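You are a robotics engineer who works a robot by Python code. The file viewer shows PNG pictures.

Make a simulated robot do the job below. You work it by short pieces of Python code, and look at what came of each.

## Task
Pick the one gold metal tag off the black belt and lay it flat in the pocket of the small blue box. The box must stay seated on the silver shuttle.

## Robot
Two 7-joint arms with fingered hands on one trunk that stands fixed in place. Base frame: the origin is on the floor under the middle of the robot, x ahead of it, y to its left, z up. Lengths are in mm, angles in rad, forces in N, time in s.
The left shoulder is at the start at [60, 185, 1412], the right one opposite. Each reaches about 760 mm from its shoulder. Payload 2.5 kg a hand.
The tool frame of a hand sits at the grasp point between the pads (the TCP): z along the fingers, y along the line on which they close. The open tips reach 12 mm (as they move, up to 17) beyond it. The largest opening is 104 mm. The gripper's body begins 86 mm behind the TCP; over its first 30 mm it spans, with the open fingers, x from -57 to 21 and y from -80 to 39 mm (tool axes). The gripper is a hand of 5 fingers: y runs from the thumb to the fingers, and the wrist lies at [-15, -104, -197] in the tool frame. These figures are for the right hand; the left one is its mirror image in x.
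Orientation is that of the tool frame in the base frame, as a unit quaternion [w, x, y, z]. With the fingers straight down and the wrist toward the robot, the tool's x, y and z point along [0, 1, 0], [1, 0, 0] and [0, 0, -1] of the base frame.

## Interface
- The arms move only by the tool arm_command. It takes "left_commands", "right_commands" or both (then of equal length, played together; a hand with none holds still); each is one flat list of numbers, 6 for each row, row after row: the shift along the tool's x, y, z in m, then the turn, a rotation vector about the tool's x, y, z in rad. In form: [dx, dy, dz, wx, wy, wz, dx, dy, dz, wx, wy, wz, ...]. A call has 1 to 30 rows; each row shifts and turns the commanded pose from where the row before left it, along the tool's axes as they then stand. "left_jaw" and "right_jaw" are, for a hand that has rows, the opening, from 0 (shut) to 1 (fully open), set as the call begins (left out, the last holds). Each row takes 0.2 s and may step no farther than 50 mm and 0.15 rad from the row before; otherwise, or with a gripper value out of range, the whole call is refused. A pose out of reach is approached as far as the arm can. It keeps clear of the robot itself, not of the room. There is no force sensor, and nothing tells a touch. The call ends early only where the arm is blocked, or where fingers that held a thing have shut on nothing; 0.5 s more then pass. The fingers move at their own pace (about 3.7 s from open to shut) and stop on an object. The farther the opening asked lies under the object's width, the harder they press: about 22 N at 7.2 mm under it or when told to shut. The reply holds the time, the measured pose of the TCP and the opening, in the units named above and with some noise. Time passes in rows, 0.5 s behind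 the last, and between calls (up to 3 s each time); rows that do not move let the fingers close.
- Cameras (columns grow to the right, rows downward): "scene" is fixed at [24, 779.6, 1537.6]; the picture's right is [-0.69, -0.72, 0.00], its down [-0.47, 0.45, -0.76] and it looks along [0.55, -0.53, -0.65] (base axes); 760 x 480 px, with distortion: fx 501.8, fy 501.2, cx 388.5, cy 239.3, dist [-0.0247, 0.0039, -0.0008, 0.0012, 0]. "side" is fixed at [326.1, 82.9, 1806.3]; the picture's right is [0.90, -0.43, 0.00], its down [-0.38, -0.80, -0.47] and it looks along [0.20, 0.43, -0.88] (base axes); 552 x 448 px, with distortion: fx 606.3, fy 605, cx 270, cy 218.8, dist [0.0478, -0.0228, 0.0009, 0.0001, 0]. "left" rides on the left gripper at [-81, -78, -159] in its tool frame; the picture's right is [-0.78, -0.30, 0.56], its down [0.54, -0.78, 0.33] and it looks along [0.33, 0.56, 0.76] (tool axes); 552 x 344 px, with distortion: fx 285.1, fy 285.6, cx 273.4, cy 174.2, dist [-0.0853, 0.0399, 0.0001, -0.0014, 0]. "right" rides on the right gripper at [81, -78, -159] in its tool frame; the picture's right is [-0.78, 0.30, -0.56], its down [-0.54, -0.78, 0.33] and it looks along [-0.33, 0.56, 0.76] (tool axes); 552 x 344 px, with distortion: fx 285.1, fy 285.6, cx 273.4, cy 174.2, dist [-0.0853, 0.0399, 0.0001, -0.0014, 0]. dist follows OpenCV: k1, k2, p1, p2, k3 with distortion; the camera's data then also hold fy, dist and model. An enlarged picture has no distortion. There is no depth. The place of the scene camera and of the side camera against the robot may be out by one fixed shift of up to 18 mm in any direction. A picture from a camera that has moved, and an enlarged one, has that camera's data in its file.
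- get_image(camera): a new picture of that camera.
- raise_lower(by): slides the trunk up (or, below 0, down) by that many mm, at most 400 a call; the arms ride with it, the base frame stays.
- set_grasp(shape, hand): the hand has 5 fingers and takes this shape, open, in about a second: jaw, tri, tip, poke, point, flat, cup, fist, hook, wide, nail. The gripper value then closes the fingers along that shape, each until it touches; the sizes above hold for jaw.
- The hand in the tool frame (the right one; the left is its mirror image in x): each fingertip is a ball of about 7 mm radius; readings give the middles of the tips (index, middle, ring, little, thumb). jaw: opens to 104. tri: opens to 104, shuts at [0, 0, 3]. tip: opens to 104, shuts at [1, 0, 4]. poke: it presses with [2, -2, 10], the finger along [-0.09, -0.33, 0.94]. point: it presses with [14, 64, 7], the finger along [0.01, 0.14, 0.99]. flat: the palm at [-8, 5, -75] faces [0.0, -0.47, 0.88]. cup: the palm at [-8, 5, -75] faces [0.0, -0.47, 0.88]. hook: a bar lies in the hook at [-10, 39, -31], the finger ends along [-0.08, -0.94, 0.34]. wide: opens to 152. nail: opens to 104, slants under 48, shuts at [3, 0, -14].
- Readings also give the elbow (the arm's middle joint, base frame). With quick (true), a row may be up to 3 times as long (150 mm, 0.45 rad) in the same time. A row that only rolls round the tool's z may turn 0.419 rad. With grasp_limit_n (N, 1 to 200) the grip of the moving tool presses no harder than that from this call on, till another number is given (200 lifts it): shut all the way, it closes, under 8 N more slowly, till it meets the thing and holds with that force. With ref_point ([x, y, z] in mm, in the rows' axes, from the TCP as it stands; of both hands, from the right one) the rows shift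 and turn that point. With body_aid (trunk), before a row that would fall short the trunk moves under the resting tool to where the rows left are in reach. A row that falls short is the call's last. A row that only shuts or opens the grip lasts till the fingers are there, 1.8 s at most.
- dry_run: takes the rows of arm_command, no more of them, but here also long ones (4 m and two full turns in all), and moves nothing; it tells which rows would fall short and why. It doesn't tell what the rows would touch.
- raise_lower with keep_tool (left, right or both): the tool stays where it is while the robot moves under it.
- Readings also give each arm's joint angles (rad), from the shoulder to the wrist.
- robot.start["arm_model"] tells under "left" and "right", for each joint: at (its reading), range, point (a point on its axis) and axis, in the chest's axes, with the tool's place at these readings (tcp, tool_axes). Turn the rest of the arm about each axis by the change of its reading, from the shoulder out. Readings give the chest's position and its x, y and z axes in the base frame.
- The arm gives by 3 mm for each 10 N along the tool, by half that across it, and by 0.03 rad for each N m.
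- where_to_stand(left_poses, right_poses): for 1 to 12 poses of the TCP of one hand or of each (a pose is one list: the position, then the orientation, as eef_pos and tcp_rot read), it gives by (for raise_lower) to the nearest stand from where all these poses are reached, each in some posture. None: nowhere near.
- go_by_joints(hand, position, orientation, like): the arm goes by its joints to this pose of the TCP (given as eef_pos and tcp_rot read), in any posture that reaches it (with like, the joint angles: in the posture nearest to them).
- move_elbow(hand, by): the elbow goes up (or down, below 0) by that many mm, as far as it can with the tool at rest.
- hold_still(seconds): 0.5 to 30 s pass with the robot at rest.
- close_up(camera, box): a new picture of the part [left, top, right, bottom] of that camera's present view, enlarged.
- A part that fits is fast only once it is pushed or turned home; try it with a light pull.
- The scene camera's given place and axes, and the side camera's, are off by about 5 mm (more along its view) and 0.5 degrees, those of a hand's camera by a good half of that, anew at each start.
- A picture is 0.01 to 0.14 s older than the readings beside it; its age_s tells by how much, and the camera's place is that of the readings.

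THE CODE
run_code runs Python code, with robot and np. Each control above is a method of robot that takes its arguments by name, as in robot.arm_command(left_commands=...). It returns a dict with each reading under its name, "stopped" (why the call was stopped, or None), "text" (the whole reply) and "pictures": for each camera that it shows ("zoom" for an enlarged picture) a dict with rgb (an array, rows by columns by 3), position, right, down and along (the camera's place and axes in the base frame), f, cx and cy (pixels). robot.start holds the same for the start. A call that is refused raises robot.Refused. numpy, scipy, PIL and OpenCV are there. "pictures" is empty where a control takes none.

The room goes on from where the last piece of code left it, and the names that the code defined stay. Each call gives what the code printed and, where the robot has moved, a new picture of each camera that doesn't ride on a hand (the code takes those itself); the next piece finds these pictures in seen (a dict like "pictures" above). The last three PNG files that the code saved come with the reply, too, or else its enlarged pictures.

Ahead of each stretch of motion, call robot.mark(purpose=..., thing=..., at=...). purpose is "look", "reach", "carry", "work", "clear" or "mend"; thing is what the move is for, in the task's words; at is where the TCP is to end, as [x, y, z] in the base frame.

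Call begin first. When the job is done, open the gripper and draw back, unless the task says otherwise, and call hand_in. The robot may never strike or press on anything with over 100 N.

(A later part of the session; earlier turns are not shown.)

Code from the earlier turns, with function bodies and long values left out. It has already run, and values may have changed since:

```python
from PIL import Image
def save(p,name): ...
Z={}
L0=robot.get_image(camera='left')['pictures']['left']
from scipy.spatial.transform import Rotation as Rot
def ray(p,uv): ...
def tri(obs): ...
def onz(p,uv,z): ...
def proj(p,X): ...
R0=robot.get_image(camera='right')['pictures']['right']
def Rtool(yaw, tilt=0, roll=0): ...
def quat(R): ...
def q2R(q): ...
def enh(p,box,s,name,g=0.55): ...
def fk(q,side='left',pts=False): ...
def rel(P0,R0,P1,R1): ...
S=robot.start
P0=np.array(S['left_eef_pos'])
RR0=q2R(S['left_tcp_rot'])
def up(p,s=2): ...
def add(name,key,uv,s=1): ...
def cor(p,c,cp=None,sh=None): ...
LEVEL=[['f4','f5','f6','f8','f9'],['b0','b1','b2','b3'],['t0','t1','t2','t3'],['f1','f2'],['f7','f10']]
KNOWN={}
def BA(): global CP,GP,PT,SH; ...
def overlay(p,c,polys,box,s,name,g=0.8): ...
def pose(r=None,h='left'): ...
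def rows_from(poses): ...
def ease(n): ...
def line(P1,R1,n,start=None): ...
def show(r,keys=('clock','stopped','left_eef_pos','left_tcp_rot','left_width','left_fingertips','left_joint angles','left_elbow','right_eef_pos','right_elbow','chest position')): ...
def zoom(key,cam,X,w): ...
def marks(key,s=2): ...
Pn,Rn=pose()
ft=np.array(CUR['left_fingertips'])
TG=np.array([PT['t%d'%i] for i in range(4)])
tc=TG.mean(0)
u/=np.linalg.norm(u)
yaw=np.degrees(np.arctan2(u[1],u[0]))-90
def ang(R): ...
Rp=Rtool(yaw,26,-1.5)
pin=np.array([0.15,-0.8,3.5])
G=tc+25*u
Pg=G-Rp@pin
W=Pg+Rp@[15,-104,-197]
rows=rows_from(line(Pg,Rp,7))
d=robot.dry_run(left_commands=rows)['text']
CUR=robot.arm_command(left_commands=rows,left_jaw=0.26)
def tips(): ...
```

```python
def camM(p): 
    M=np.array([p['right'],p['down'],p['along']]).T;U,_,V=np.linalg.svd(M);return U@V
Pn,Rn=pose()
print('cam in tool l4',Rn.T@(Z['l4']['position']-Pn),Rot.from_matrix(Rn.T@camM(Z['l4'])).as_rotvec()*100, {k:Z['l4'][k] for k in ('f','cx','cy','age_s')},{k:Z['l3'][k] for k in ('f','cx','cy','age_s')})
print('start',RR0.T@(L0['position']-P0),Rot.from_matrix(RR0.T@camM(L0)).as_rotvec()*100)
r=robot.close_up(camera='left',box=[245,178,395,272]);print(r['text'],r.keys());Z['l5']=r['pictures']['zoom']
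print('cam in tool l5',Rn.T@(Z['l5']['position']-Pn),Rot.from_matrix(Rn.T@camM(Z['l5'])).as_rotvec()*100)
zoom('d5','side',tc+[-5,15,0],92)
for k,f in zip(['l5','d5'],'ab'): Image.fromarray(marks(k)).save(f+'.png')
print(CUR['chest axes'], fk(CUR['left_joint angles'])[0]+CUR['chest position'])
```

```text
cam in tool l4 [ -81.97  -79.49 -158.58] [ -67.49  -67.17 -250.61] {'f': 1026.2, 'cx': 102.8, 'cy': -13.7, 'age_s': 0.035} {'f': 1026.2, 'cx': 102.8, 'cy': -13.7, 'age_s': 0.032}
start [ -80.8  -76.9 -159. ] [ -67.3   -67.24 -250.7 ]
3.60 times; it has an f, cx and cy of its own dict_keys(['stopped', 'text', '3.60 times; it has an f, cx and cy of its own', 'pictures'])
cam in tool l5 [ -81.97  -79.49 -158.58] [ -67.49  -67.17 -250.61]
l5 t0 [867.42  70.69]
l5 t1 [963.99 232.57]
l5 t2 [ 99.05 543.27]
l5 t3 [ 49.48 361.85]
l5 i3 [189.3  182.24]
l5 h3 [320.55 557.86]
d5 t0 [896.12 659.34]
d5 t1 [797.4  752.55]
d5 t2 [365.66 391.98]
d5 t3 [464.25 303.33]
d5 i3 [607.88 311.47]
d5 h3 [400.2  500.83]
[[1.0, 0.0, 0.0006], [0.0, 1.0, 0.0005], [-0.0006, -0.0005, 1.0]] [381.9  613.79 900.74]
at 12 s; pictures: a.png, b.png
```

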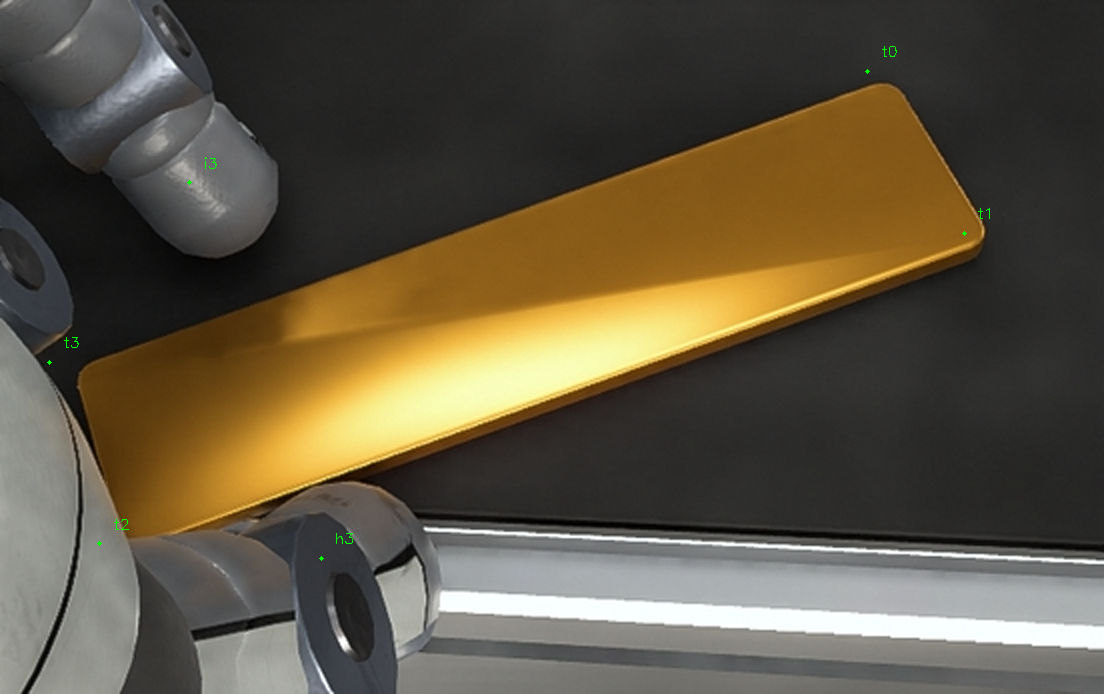

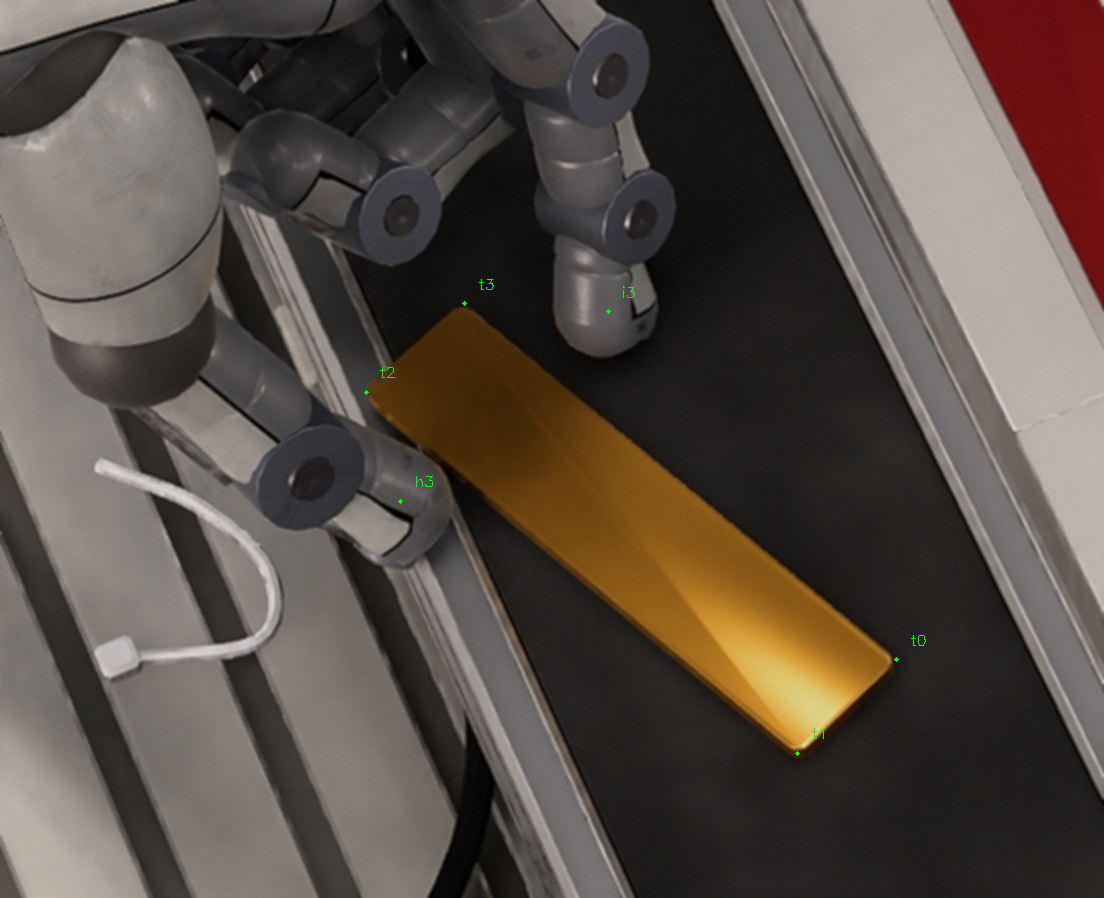

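```python
MCT={'l':Rot.from_rotvec(np.array([-67.4,-67.2,-250.65])/100).as_matrix()}
MCT['r']=q2R(S['right_tcp_rot']).T@camM(R0)
def fixcam(key,tcp):
    c=key[0];R=camM(Z[key])@MCT[c].T;p=np.array(tcp)+R@[-81 if c=='l' else 81,-78,-159]
    print(key,'given-derived',R.T@(Z[key]['position']-p));Z[key]=dict(Z[key]);Z[key]['position']=p
for k in ['l1','lb','lb2']: fixcam(k,S['left_eef_pos'])
for k in ['l2t','l2b','l2s']: fixcam(k,[385.9,616.6,1190.6])
fixcam('l3',[385.1,617.7,926.1]);fixcam('l4',CUR['left_eef_pos']);fixcam('r1',S['right_eef_pos']);fixcam('r3',[371.3,41.0,912.6])
for n,uv in dict(t0=(896,78),t1=(989,239),t3=(75,369),i4=(218,198)).items(): add(n,'l4',uv,2)
add('i4','d4',(603,309),2);KNOWN['i4']=(PT['i3'].copy(),0.8)
LEVEL=[L for L in LEVEL if L[0]!='t0']
BA()
TG=np.array([PT['t%d'%i] for i in range(4)]);print(TG.mean(0),[np.linalg.norm(TG[i]-TG[(i+1)%4]) for i in range(4)])
Z['l6']=robot.close_up(camera='left',box=[270,230,362,287])['pictures']['zoom'];enh(Z['l6'],[0,0,552,344],2,'a.png',0.7)
```

```text
l1 given-derived [0.07 1.1  0.07]
lb given-derived [0.07 1.1  0.07]
lb2 given-derived [0.07 1.1  0.07]
l2t given-derived [ 0.34 -0.59  0.4 ]
l2b given-derived [ 0.34 -0.59  0.4 ]
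l2s given-derived [ 0.34 -0.59  0.4 ]
l3 given-derived [ 0.33 -0.11 -0.6 ]
l4 given-derived [-0.85 -1.49  0.36]
r1 given-derived [-1.43 -1.77 -0.43]
r3 given-derived [-1.7  -1.6   1.82]
cost 46.23519317714915 128 shift [-8.16  1.63 -1.49] {'s': array([ 2.28, -0.71,  4.69,  1.22, -1.79, -8.67]), 'd': array([-2.06, -2.32,  2.33,  6.19, -2.5 ,  1.67]), 'l': array([-1.46, -0.12, -0.74,  1.95, -1.84,  2.88]), 'r': array([ 1.06,  1.28,  0.92, -0.6 ,  1.26,  1.07])}
f1 [555.52 245.12 901.32] [0.99 0.93 0.93]
f2 [507.73 244.94 901.3 ] [0.93 0.9  0.93]
f3 [454.37 299.22 900.9 ] [0.83 0.81 0.89]
f4 [440.38 351.22 896.13] [0.77 0.74 0.88]
f5 [440.6  266.11 896.05] [0.85 0.84 0.89]
f6 [440.54 203.31 896.17] [0.93 0.91 0.91]
f7 [438.71 171.49 897.57] [0.97 0.96 0.95]
f8 [366.5  306.15 896.11] [0.79 0.76 0.89]
f9 [368.76 205.97 896.13] [0.9  0.9  0.91]
f10 [366.84 171.32 897.62] [0.92 0.93 0.97]
t0 [418.27 553.49 891.93] [0.66 0.58 0.9 ]
t1 [400.16 546.   892.08] [0.65 0.58 0.91]
t2 [365.73 626.33 891.83] [0.65 0.59 1.01]
t3 [383.8  633.96 892.1 ] [0.64 0.56 0.98]
b0 [785.87 377.01 951.57] [1.24 1.08 1.01]
b1 [785.86 341.63 951.57] [1.25 1.1  1.01]
b2 [687.85 341.66 951.56] [1.07 0.98 1.  ]
b3 [688.09 377.15 951.56] [1.05 0.95 1.  ]
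b4 [758.09 359.36 947.31] [1.25 1.06 1.13]
i3 [406.52 624.54 922.47] [0.56 0.54 0.67]
i4 [400.79 620.54 897.31] [0.56 0.54 0.67]
[391.99 589.94 891.99] [np.float64(19.595500860053033), np.float64(87.39467240256211), np.float64(19.61554040341584), np.float64(87.54727367959272)]
at 12 s; pictures: a.png
```

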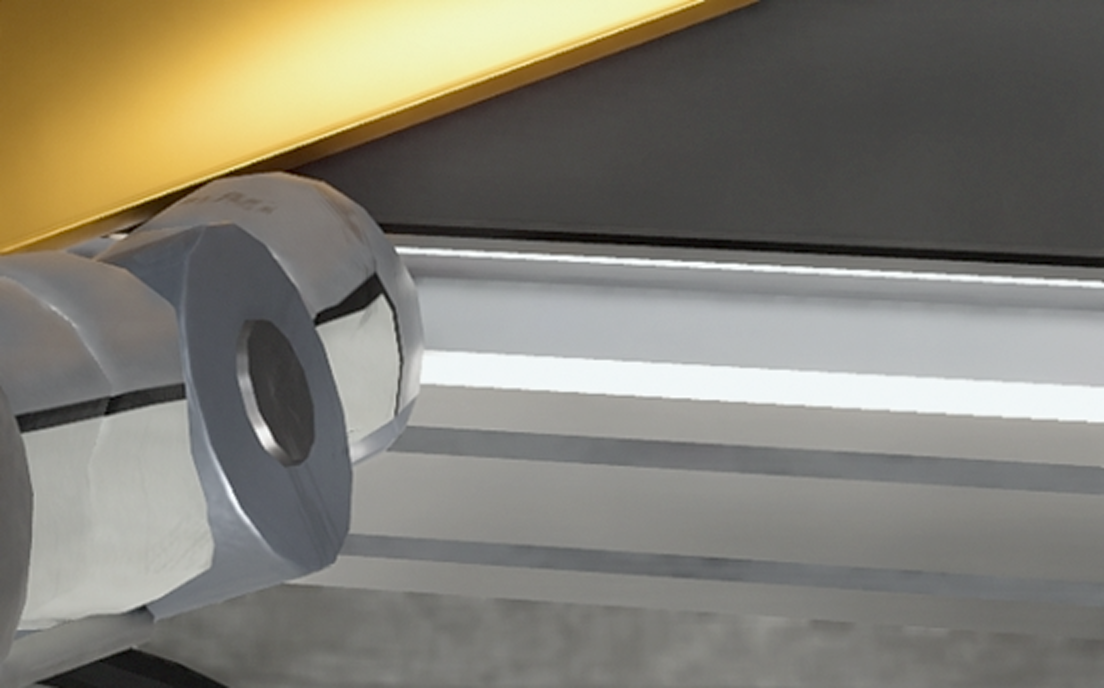

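```python
CUR=robot.hold_still(seconds=0.5);show(CUR);PT['i3'],PT['h3']=tips()
Z['l7']=robot.close_up(camera='left',box=[245,178,395,272])['pictures']['zoom'];fixcam('l7',CUR['left_eef_pos'])
Image.fromarray(marks('l7')).save('a.png')
zoom('d7','side',tc+[-5,15,0],92);enh(Z['d7'],[100,90,360,320],4,'b.png',0.6)
```

```text
clock 12.7
stopped None
left_eef_pos [382.0, 613.7, 900.8]
left_tcp_rot [0.199, 0.536, 0.813, -0.11]
left_width 27.1
left_fingertips [[0.4, 20.2, 4.6], [8.5, -3.8, -47.1], [24.6, -7.6, -55.0], [37.2, -8.3, -61.1], [-0.4, -21.2, 2.9]]
left_joint angles [0.281, 1.244, 0.215, 0.625, 1.702, -1.216, -0.508]
left_elbow [102.3, 442.3, 1074.7]
right_eef_pos [371.6, 39.0, 912.1]
right_elbow [147.0, -155.5, 894.9]
chest position [-0.8, -0.5, 1146.7]
angles [23.67 26.22 -1.98] index [401.3  620.33 897.2 ] thumb [363.33 603.73 897.65]
l7 given-derived [-0.88 -1.51  0.38]
l7 t0 [889.77  79.62]
l7 t1 [986.3 241.9]
l7 t2 [120.08 554.42]
l7 t3 [ 69.14 371.04]
l7 i3 [213.68 193.15]
l7 i4 [210.97 197.04]
l7 h3 [350.05 572.46]
at 13 s; pictures: scene, side, a.png, b.png
```

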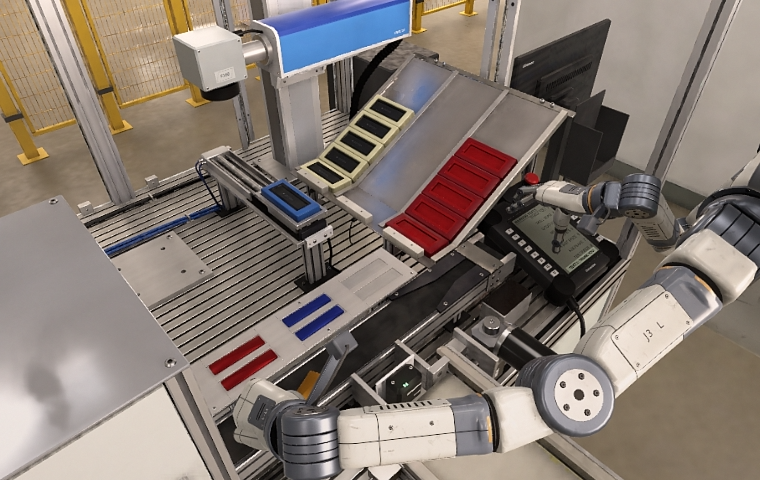

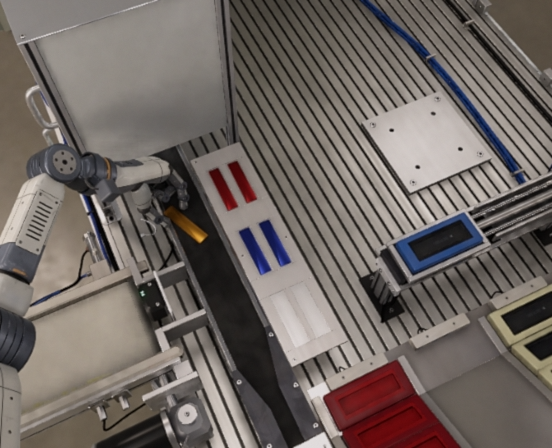

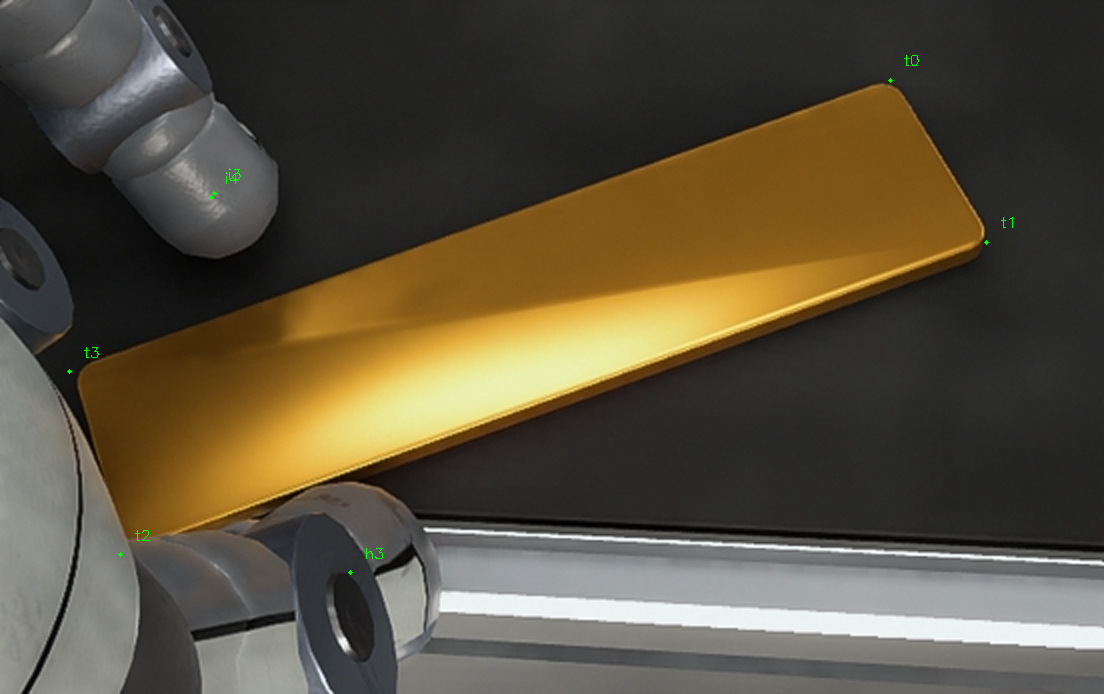

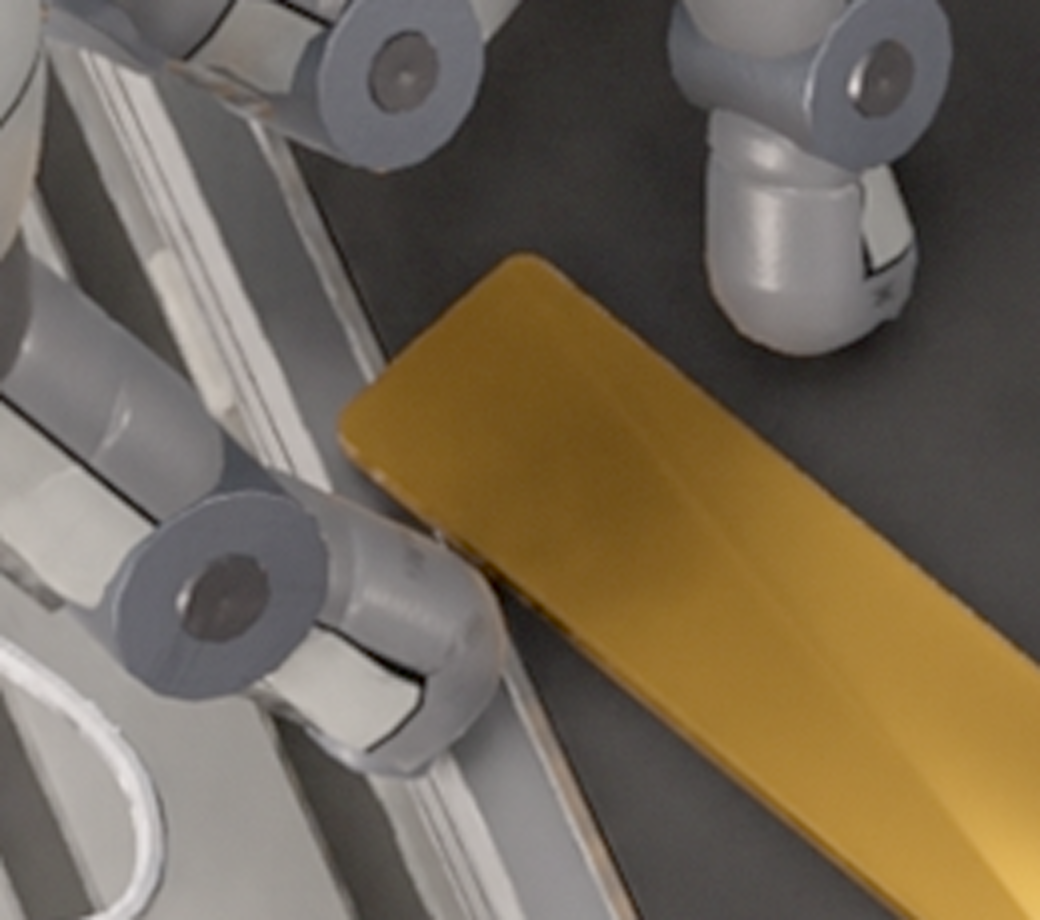

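```python
Pn,Rn=pose();th=np.array(CUR['left_fingertips'][4]);a=ang(Rn)
R1_=Rtool(a[0]-0.3,a[1],a[2]+1.5);P1=Pn+Rn@th-[0,0,1.5]-R1_@th
W=P1+R1_@[15,-104,-197];print(np.linalg.norm(W-[60,185,1146.8]))
CUR=robot.arm_command(left_commands=rows_from(line(P1,R1_,3)));show(CUR);print('asked',P1);PT['i3'],PT['h3']=tips()
Z['l8']=robot.close_up(camera='left',box=[245,178,395,272])['pictures']['zoom'];fixcam('l8',CUR['left_eef_pos'])
Image.fromarray(marks('l8')).save('a.png')
zoom('d8','side',tc+[-5,15,0],92);enh(Z['d8'],[100,90,360,320],4,'b.png',0.6)
```

```text
519.7405893829783
clock 13.8
stopped None
left_eef_pos [382.0, 614.2, 901.3]
left_tcp_rot [0.193, 0.536, 0.814, -0.117]
left_width 26.5
left_fingertips [[0.4, 20.2, 4.6], [8.5, -3.8, -47.1], [24.6, -7.6, -55.0], [37.2, -8.3, -61.1], [-0.7, -22.4, 3.0]]
left_joint angles [0.372, 1.244, 0.152, 0.581, 1.672, -1.241, -0.515]
left_elbow [110.6, 440.0, 1075.2]
right_eef_pos [371.4, 38.9, 912.4]
right_elbow [151.2, -155.4, 894.9]
chest position [-0.8, -0.4, 1147.6]
asked [382.12 613.63 898.75]
angles [23.49 26.06 -0.94] index [401.25 620.75 897.32] thumb [362.27 603.5  898.55]
l8 given-derived [-0.91 -0.39 -0.43]
l8 t0 [893.08  77.97]
l8 t1 [989.56 241.62]
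l8 t2 [126.8  555.68]
l8 t3 [ 74.36 371.42]
l8 i3 [213.73 192.93]
l8 i4 [215.42 197.13]
l8 h3 [357.73 583.96]
at 14 s; pictures: scene, side, a.png, b.png
```

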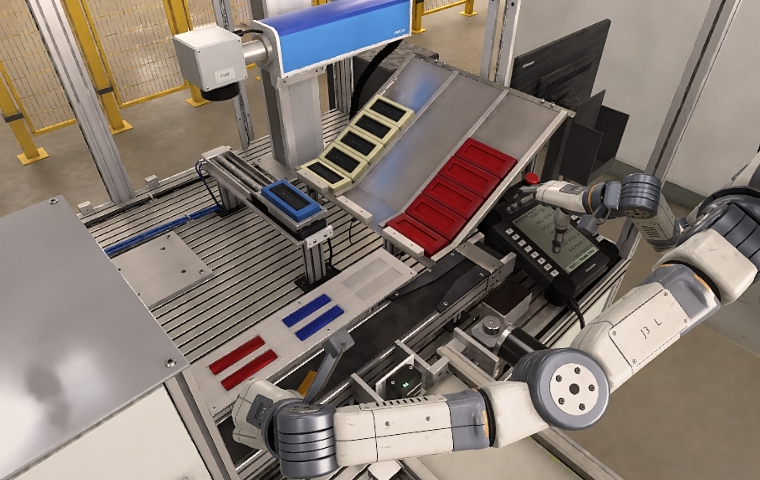

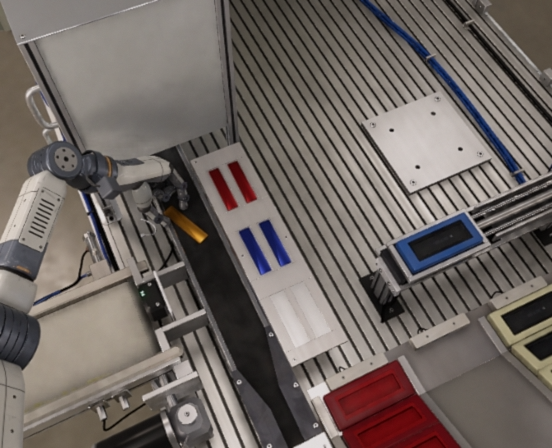

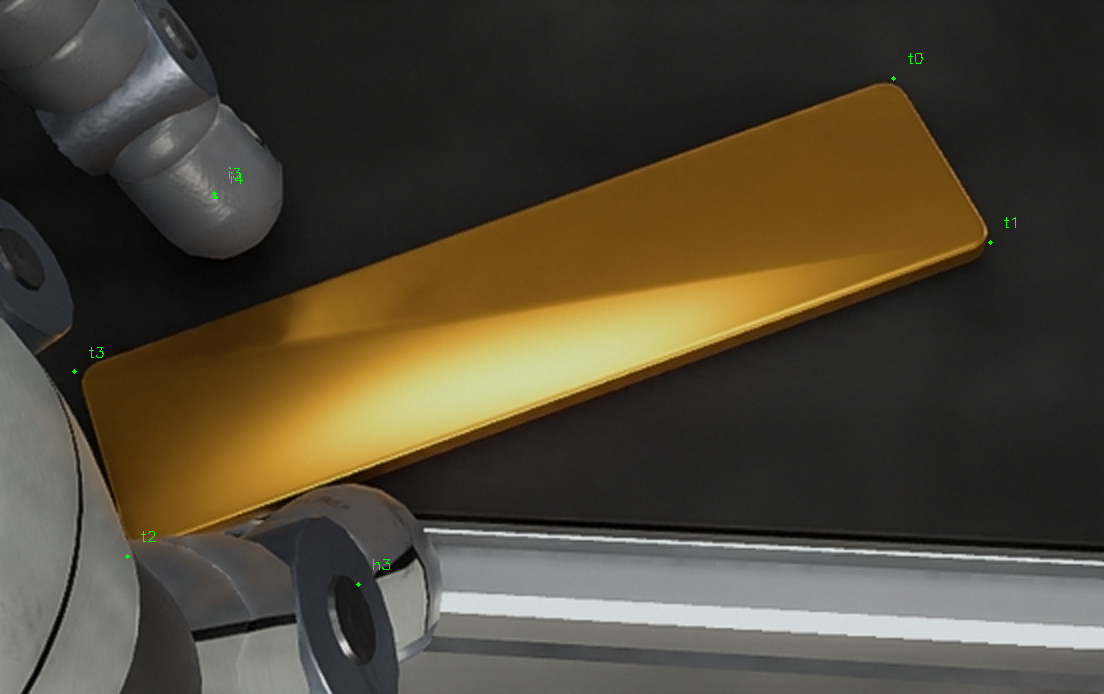

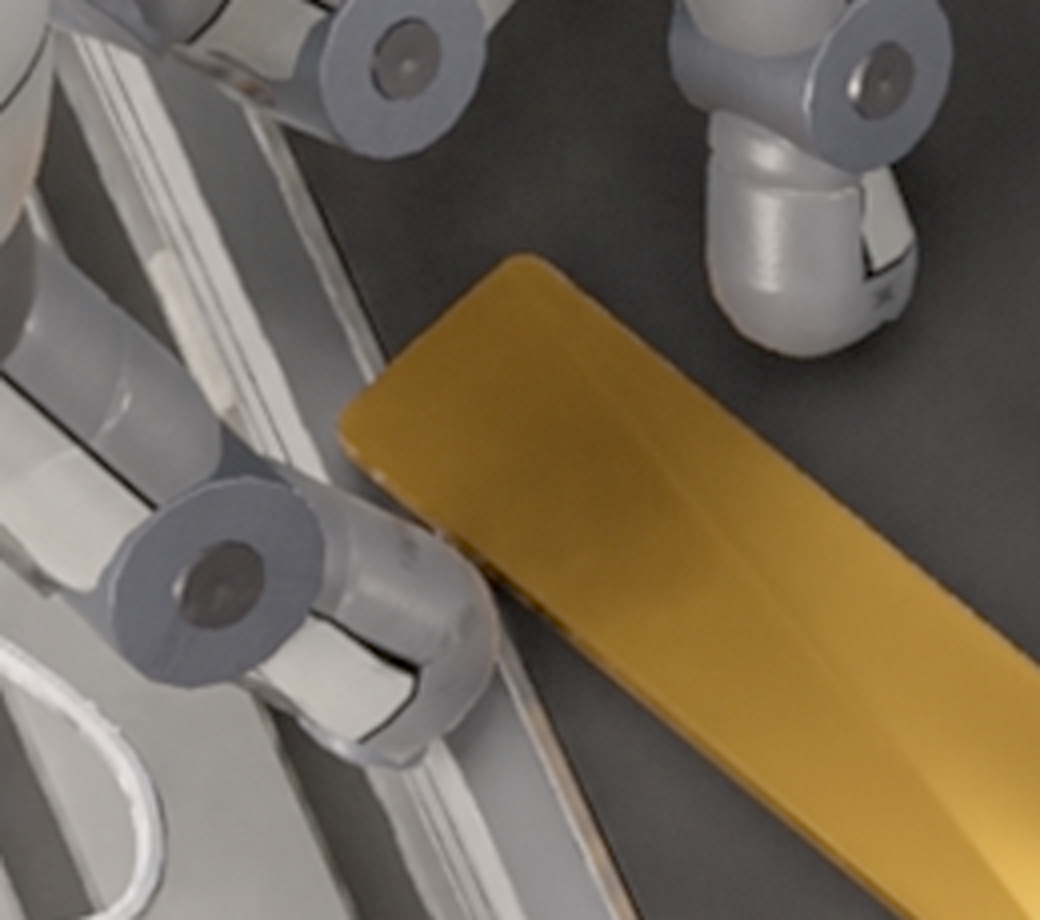

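```python
Pn,Rn=pose();ix=np.array(CUR['left_fingertips'][0]);a=ang(Rn)
R1_=Rtool(a[0],a[1],a[2]-1.8);P1=Pn+Rn@ix+[0,0,4.0]-R1_@ix
CUR=robot.arm_command(left_commands=rows_from(line(P1,R1_,2)));show(CUR);i_,h_=tips()
if i_[2]<898.0:
    CUR=robot.arm_command(left_commands=[0.0]*6*3,left_jaw=0.0,grasp_limit_n=9);show(CUR)
PT['i3'],PT['h3']=tips()
Z['l9']=robot.close_up(camera='left',box=[245,178,395,272])['pictures']['zoom'];fixcam('l9',CUR['left_eef_pos'])
Image.fromarray(marks('l9')).save('a.png')
zoom('d9','side',tc+[-5,15,0],92);enh(Z['d9'],[100,90,360,320],4,'b.png',0.6)
```

```text
clock 14.7
stopped None
left_eef_pos [381.6, 613.2, 902.0]
left_tcp_rot [0.198, 0.54, 0.811, -0.111]
left_width 28.2
left_fingertips [[0.1, 21.2, 4.4], [8.5, -3.8, -47.1], [24.6, -7.6, -55.0], [37.2, -8.3, -61.1], [-0.7, -22.4, 3.0]]
left_joint angles [0.283, 1.244, 0.215, 0.625, 1.702, -1.222, -0.511]
left_elbow [102.9, 441.6, 1074.4]
right_eef_pos [371.7, 39.1, 912.2]
right_elbow [151.2, -155.4, 894.9]
chest position [-0.5, -0.0, 1147.5]
angles [23.13 26.16 -1.94] index [401.94 619.88 898.72] thumb [361.85 602.64 898.86]
angles [23.13 26.16 -1.94] index [401.94 619.88 898.72] thumb [361.85 602.64 898.86]
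l9 given-derived [-0.05 -0.41  1.08]
l9 t0 [880.68  79.65]
l9 t1 [976.91 240.47]
l9 t2 [118.78 554.86]
l9 t3 [ 67.14 372.79]
l9 i3 [212.59 182.58]
l9 i4 [207.39 199.18]
l9 h3 [356.99 584.29]
at 15 s; pictures: scene, side, a.png, b.png
```

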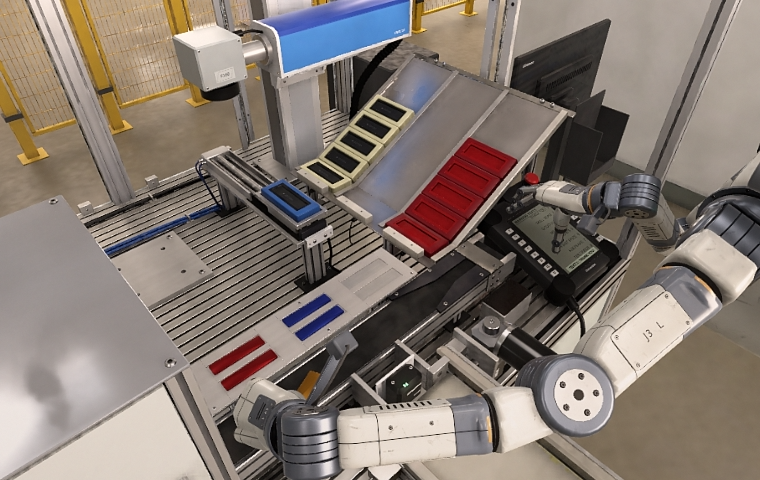

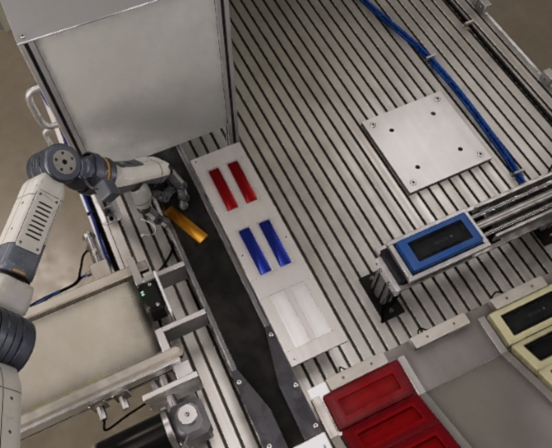

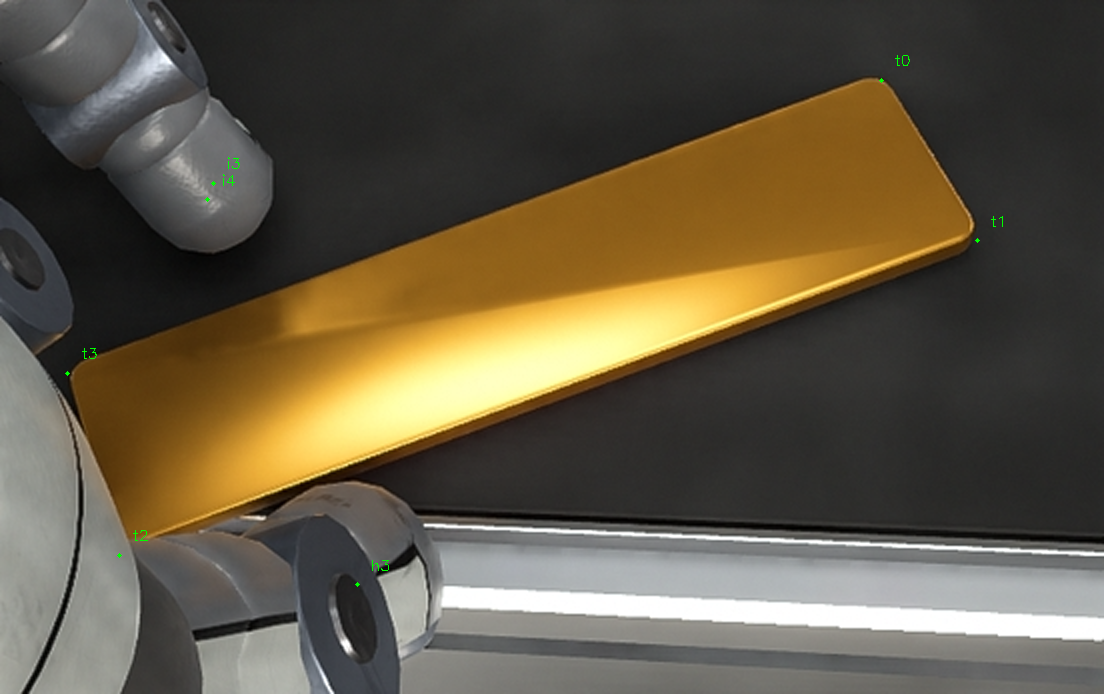

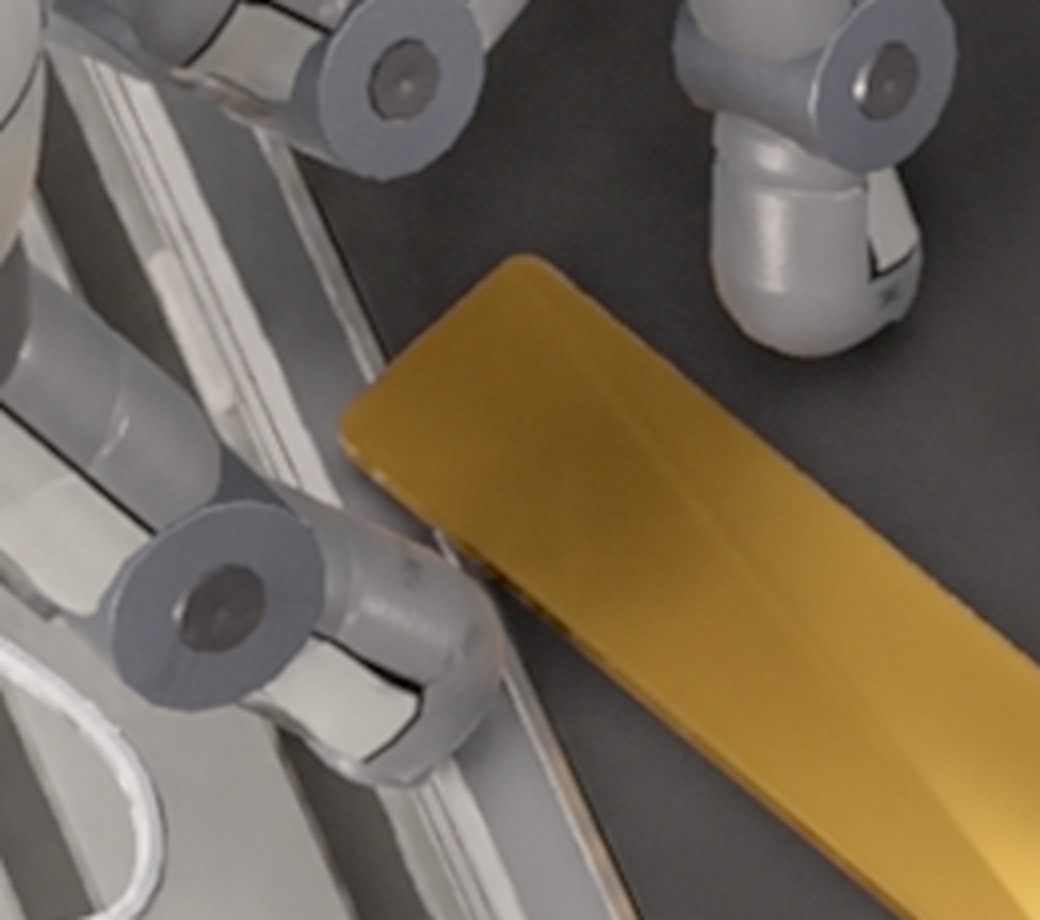

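```python
Pn,Rn=pose();ix=np.array(CUR['left_fingertips'][0]);a=ang(Rn)
R1_=Rtool(a[0],a[1],a[2]-0.7);P1=Pn+Rn@ix+[0,0,-1.5]-R1_@ix
CUR=robot.arm_command(left_commands=rows_from(line(P1,R1_,1))+[0.0]*6*5,left_jaw=0.0,grasp_limit_n=9);show(CUR)
PT['i3'],PT['h3']=tips()
def look(n):
    k='l%d'%n;Z[k]=robot.close_up(camera='left',box=[245,178,395,272])['pictures']['zoom'];fixcam(k,CUR['left_eef_pos'])
    Image.fromarray(up(Z[k])).save('a.png')
    k='d%d'%n;zoom(k,'side',pose()[0]+[4,-10,-8],92);Image.fromarray(up(Z[k])).save('b.png')
look(10)
```

```text
clock 16.4
stopped None
left_eef_pos [381.1, 614.5, 901.2]
left_tcp_rot [0.201, 0.542, 0.809, -0.108]
left_width 9.8
left_fingertips [[-1.9, 2.5, 2.6], [8.8, -4.0, -51.0], [25.2, -7.2, -57.4], [35.6, -7.5, -64.7], [-0.3, -19.1, 2.9]]
left_joint angles [0.291, 1.241, 0.216, 0.611, 1.705, -1.229, -0.534]
left_elbow [101.7, 442.8, 1073.6]
right_eef_pos [371.6, 39.0, 912.3]
right_elbow [151.2, -155.4, 894.9]
chest position [-0.6, -0.2, 1147.5]
angles [22.94 26.27 -2.47] index [384.57 612.87 899.82] thumb [364.23 605.68 897.91]
l10 given-derived [-0.53 -1.69  0.44]
at 16 s; pictures: scene, side, a.png, b.png
```

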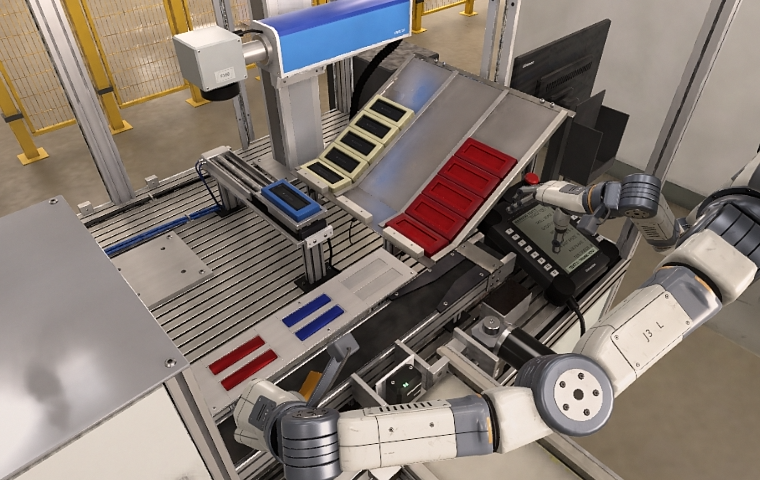

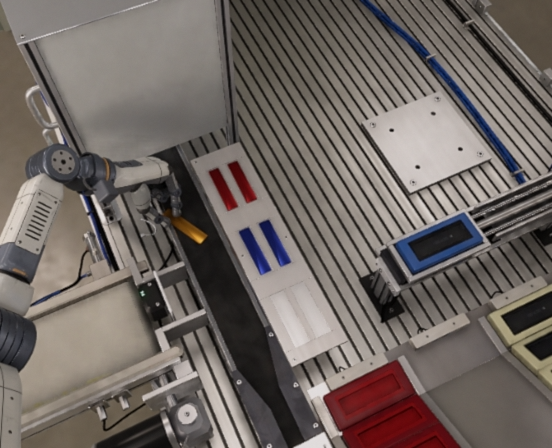

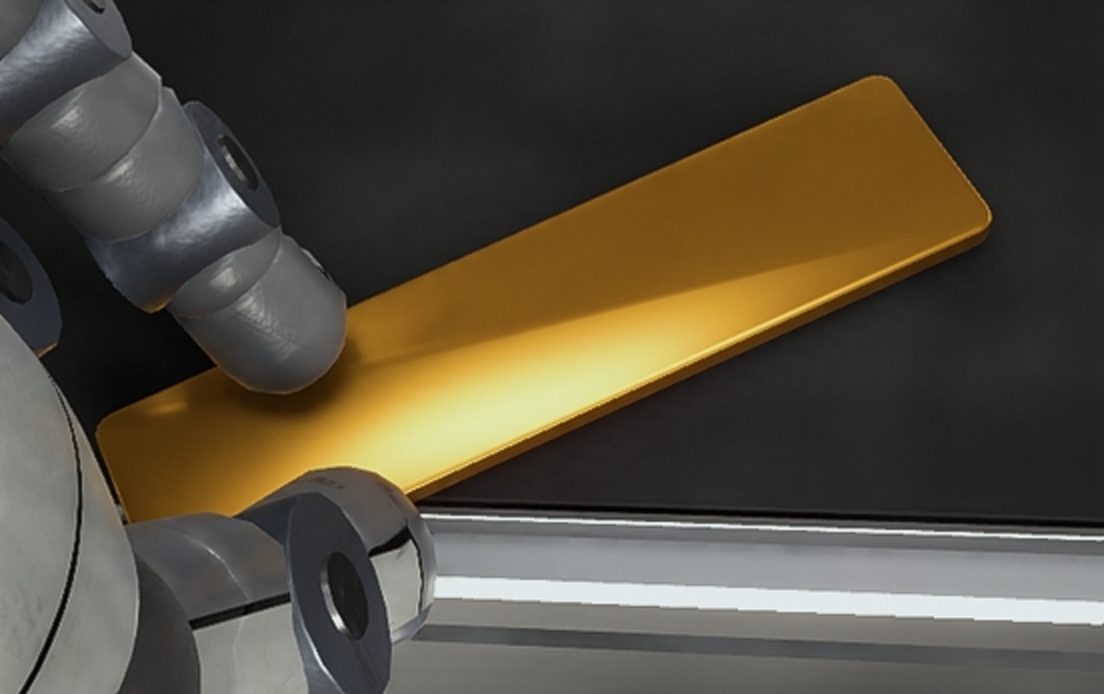

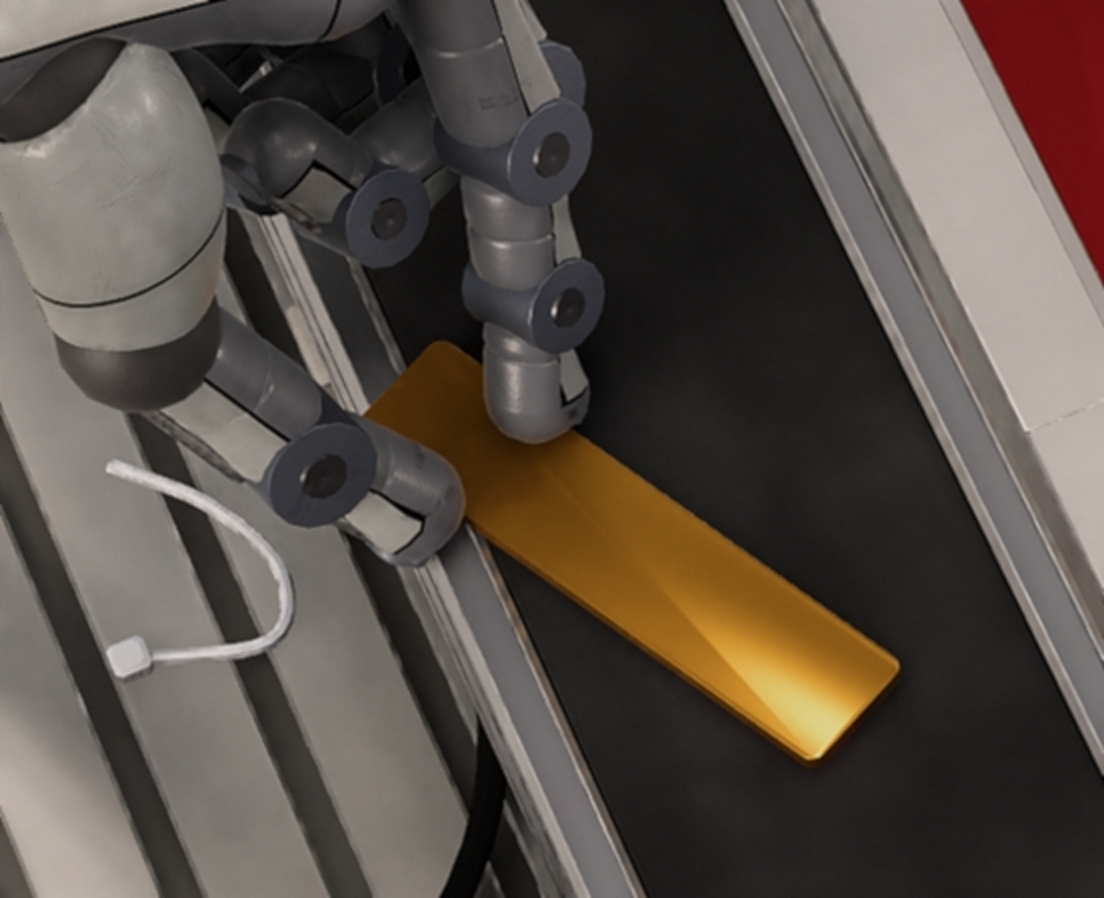

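```python
Pn,Rn=pose()
robot.mark(purpose='mend',thing='gold metal tag',at=[379,613,920])
CUR=robot.arm_command(left_commands=rows_from(line(Pn+[0,0,20],Rtool(25,25,-1.5),4)),left_jaw=0.2);show(CUR)
CUR=robot.set_grasp(shape='nail',hand='left');show(CUR)
Pn,Rn=pose()
CUR=robot.arm_command(left_commands=rows_from(line([378.5,611,908],Rtool(26,24,-1),15)),left_jaw=0.31,grasp_limit_n=9);show(CUR);tips()
look(11)
```

```text
clock 18.2
stopped None
left_eef_pos [380.4, 612.8, 915.9]
left_tcp_rot [0.189, 0.525, 0.823, -0.106]
left_width 21.7
left_fingertips [[0.3, 18.0, 3.9], [9.6, -4.3, -47.1], [25.0, -7.2, -56.3], [36.9, -8.0, -62.4], [0.4, -18.8, 3.4]]
left_joint angles [0.086, 1.278, 0.344, 0.766, 1.709, -1.187, -0.384]
left_elbow [84.0, 442.6, 1076.0]
right_eef_pos [371.9, 39.4, 912.1]
right_elbow [151.2, -155.4, 894.9]
chest position [0.1, 0.5, 1147.7]
clock 19.1
stopped None
left_eef_pos [380.6, 612.7, 915.9]
left_tcp_rot [0.189, 0.525, 0.823, -0.106]
left_width 93.2
left_fingertips [[0.2, 55.0, 2.5], [9.6, -4.3, -47.1], [25.0, -7.2, -56.3], [36.9, -8.0, -62.4], [-0.4, -58.0, 2.5]]
left_joint angles [0.087, 1.278, 0.342, 0.766, 1.709, -1.187, -0.384]
left_elbow [84.0, 442.6, 1076.0]
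right_eef_pos [371.9, 39.3, 912.0]
right_elbow [151.2, -155.4, 894.9]
chest position [0.2, 0.5, 1147.7]
clock 23.7
stopped None
left_eef_pos [378.1, 610.0, 908.7]
left_tcp_rot [0.181, 0.523, 0.826, -0.104]
left_width 30.5
left_fingertips [[-2.0, 23.0, -13.1], [9.6, -4.3, -47.1], [24.7, -6.9, -54.5], [36.9, -8.0, -62.4], [-1.9, -24.0, -14.3]]
left_joint angles [0.016, 1.264, 0.391, 0.81, 1.693, -1.162, -0.361]
left_elbow [75.9, 444.8, 1073.3]
right_eef_pos [371.9, 39.3, 912.0]
right_elbow [151.2, -155.4, 894.9]
chest position [0.2, 0.5, 1147.7]
angles [25.53 24.09 -1.  ] index [397.13 622.99 921.88] thumb [354.46 603.25 922.11]
l11 given-derived [1.88 0.15 0.68]
at 24 s; pictures: scene, side, a.png, b.png
```

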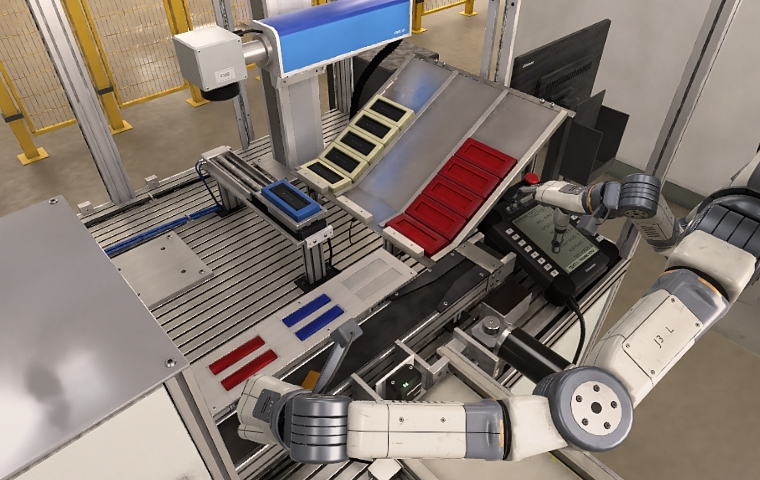

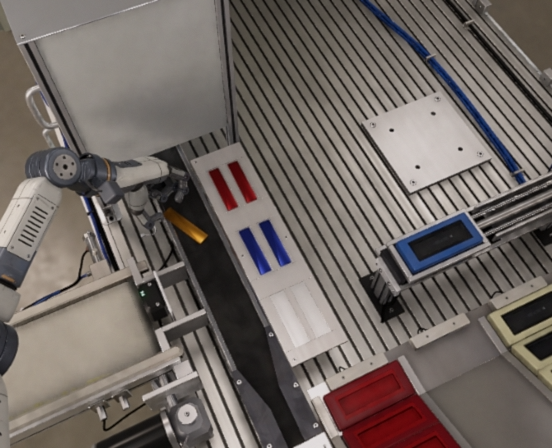

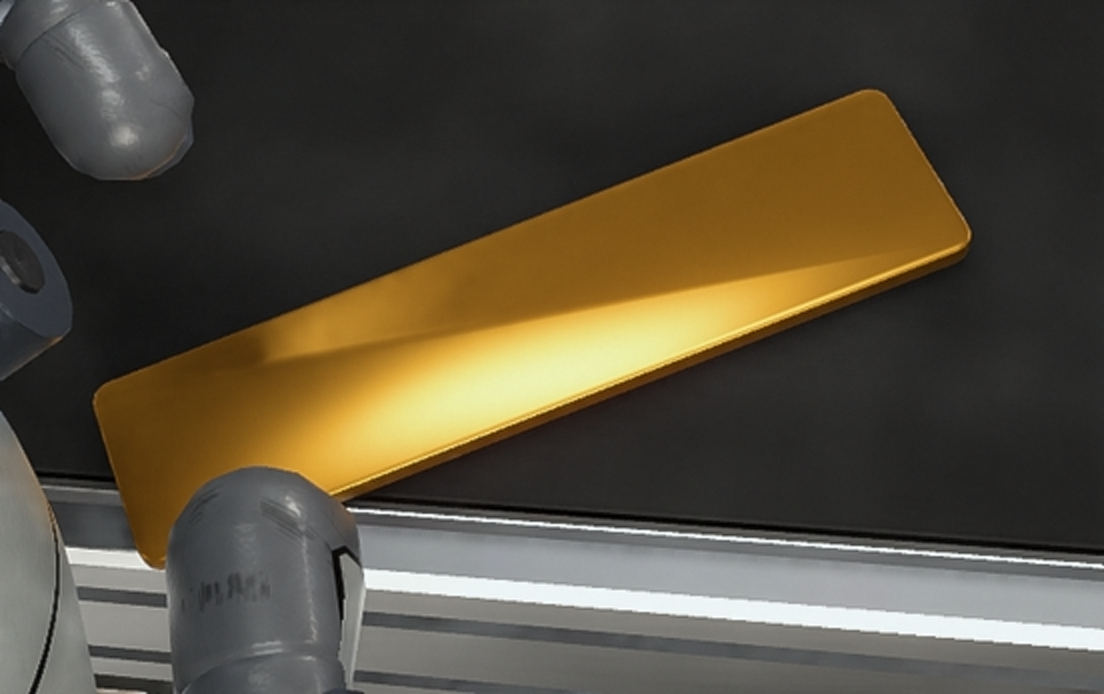

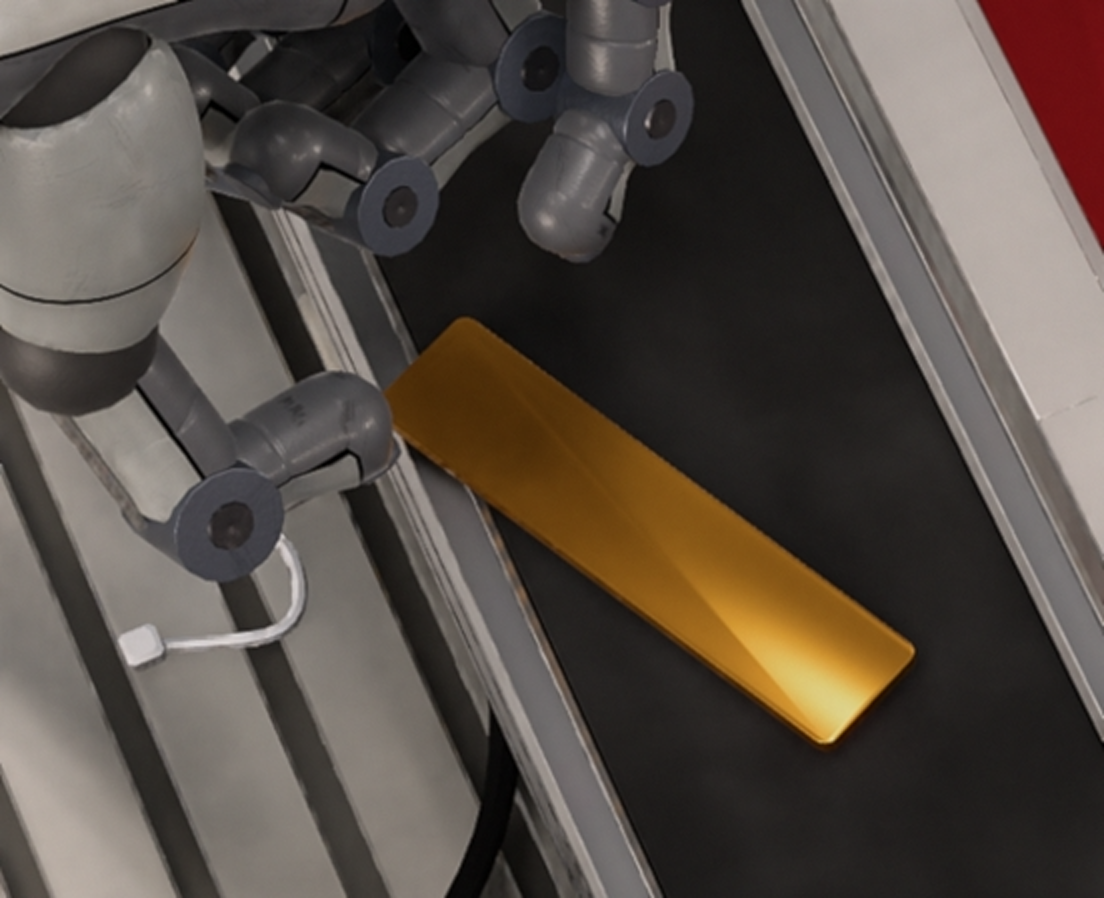

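```python
TG=np.array([tri([(cor(Z['l11'],'l'),(np.array(a)+.5)/2-.5),(cor(Z['d11'],'d'),(np.array(b)+.5)/2-.5)])[0] for a,b in [((880,84),(919,651)),((976,242),(826,748)),((90,389),(466,314))]])
print(TG)
Pn,Rn=pose()
X,e=tri([(cor(Z['l11'],'l'),(10,129)),(cor(Z['d11'],'d'),(199,103))]);print('middle DIP face',Rn.T@(X-Pn),e)
def ontool(p,uv,ax,val):
    o,d=ray(p,uv);o=Rn.T@(o-Pn);d=Rn.T@d;return o+d*(val-o[ax])/d[ax]
q=cor(Z['d11'],'d')
for n,uv,x in [('mid PIP',(538,67),2),('idx DIP',(658,118),-10),('thumb IP',(229,524),-11),('idx nail',(583,262),-2),('idx centre',(567,210),-2),('th nail',(399,452),-2),('th centre',(342,425),-2)]: print(n,ontool(q,np.array(uv)/2,0,x))
print('view dir in tool',Rn.T@ray(q,(276,224))[1])
enh(Z['d11'],[80,20,370,300],4,'a.png',0.6)
zoom('l12','left',Pn+Rn@[-2,23,-13],92);enh(Z['l12'],[0,0,552,344],2,'b.png',0.6)
zoom('s12','scene',Pn+[0,0,30],127);enh(Z['s12'],[0,0,760,479],1.6,'c.png',0.7)
```

```text
[[417.63 552.09 893.66]
 [400.14 543.65 893.66]
 [379.28 629.91 894.81]]
middle DIP face [  0.6    2.6  -33.25] [0.11 0.11]
mid PIP [  2.    31.59 -32.49]
idx DIP [-10.    38.08 -20.66]
thumb IP [-11.   -46.5  -23.79]
idx nail [-2.   20.06 -5.2 ]
idx centre [ -2.    22.26 -13.92]
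th nail [ -2.   -18.11  -4.32]
th centre [ -2.   -22.66 -14.91]
view dir in tool [0.74 0.25 0.63]
at 24 s; pictures: a.png, b.png, c.png
```

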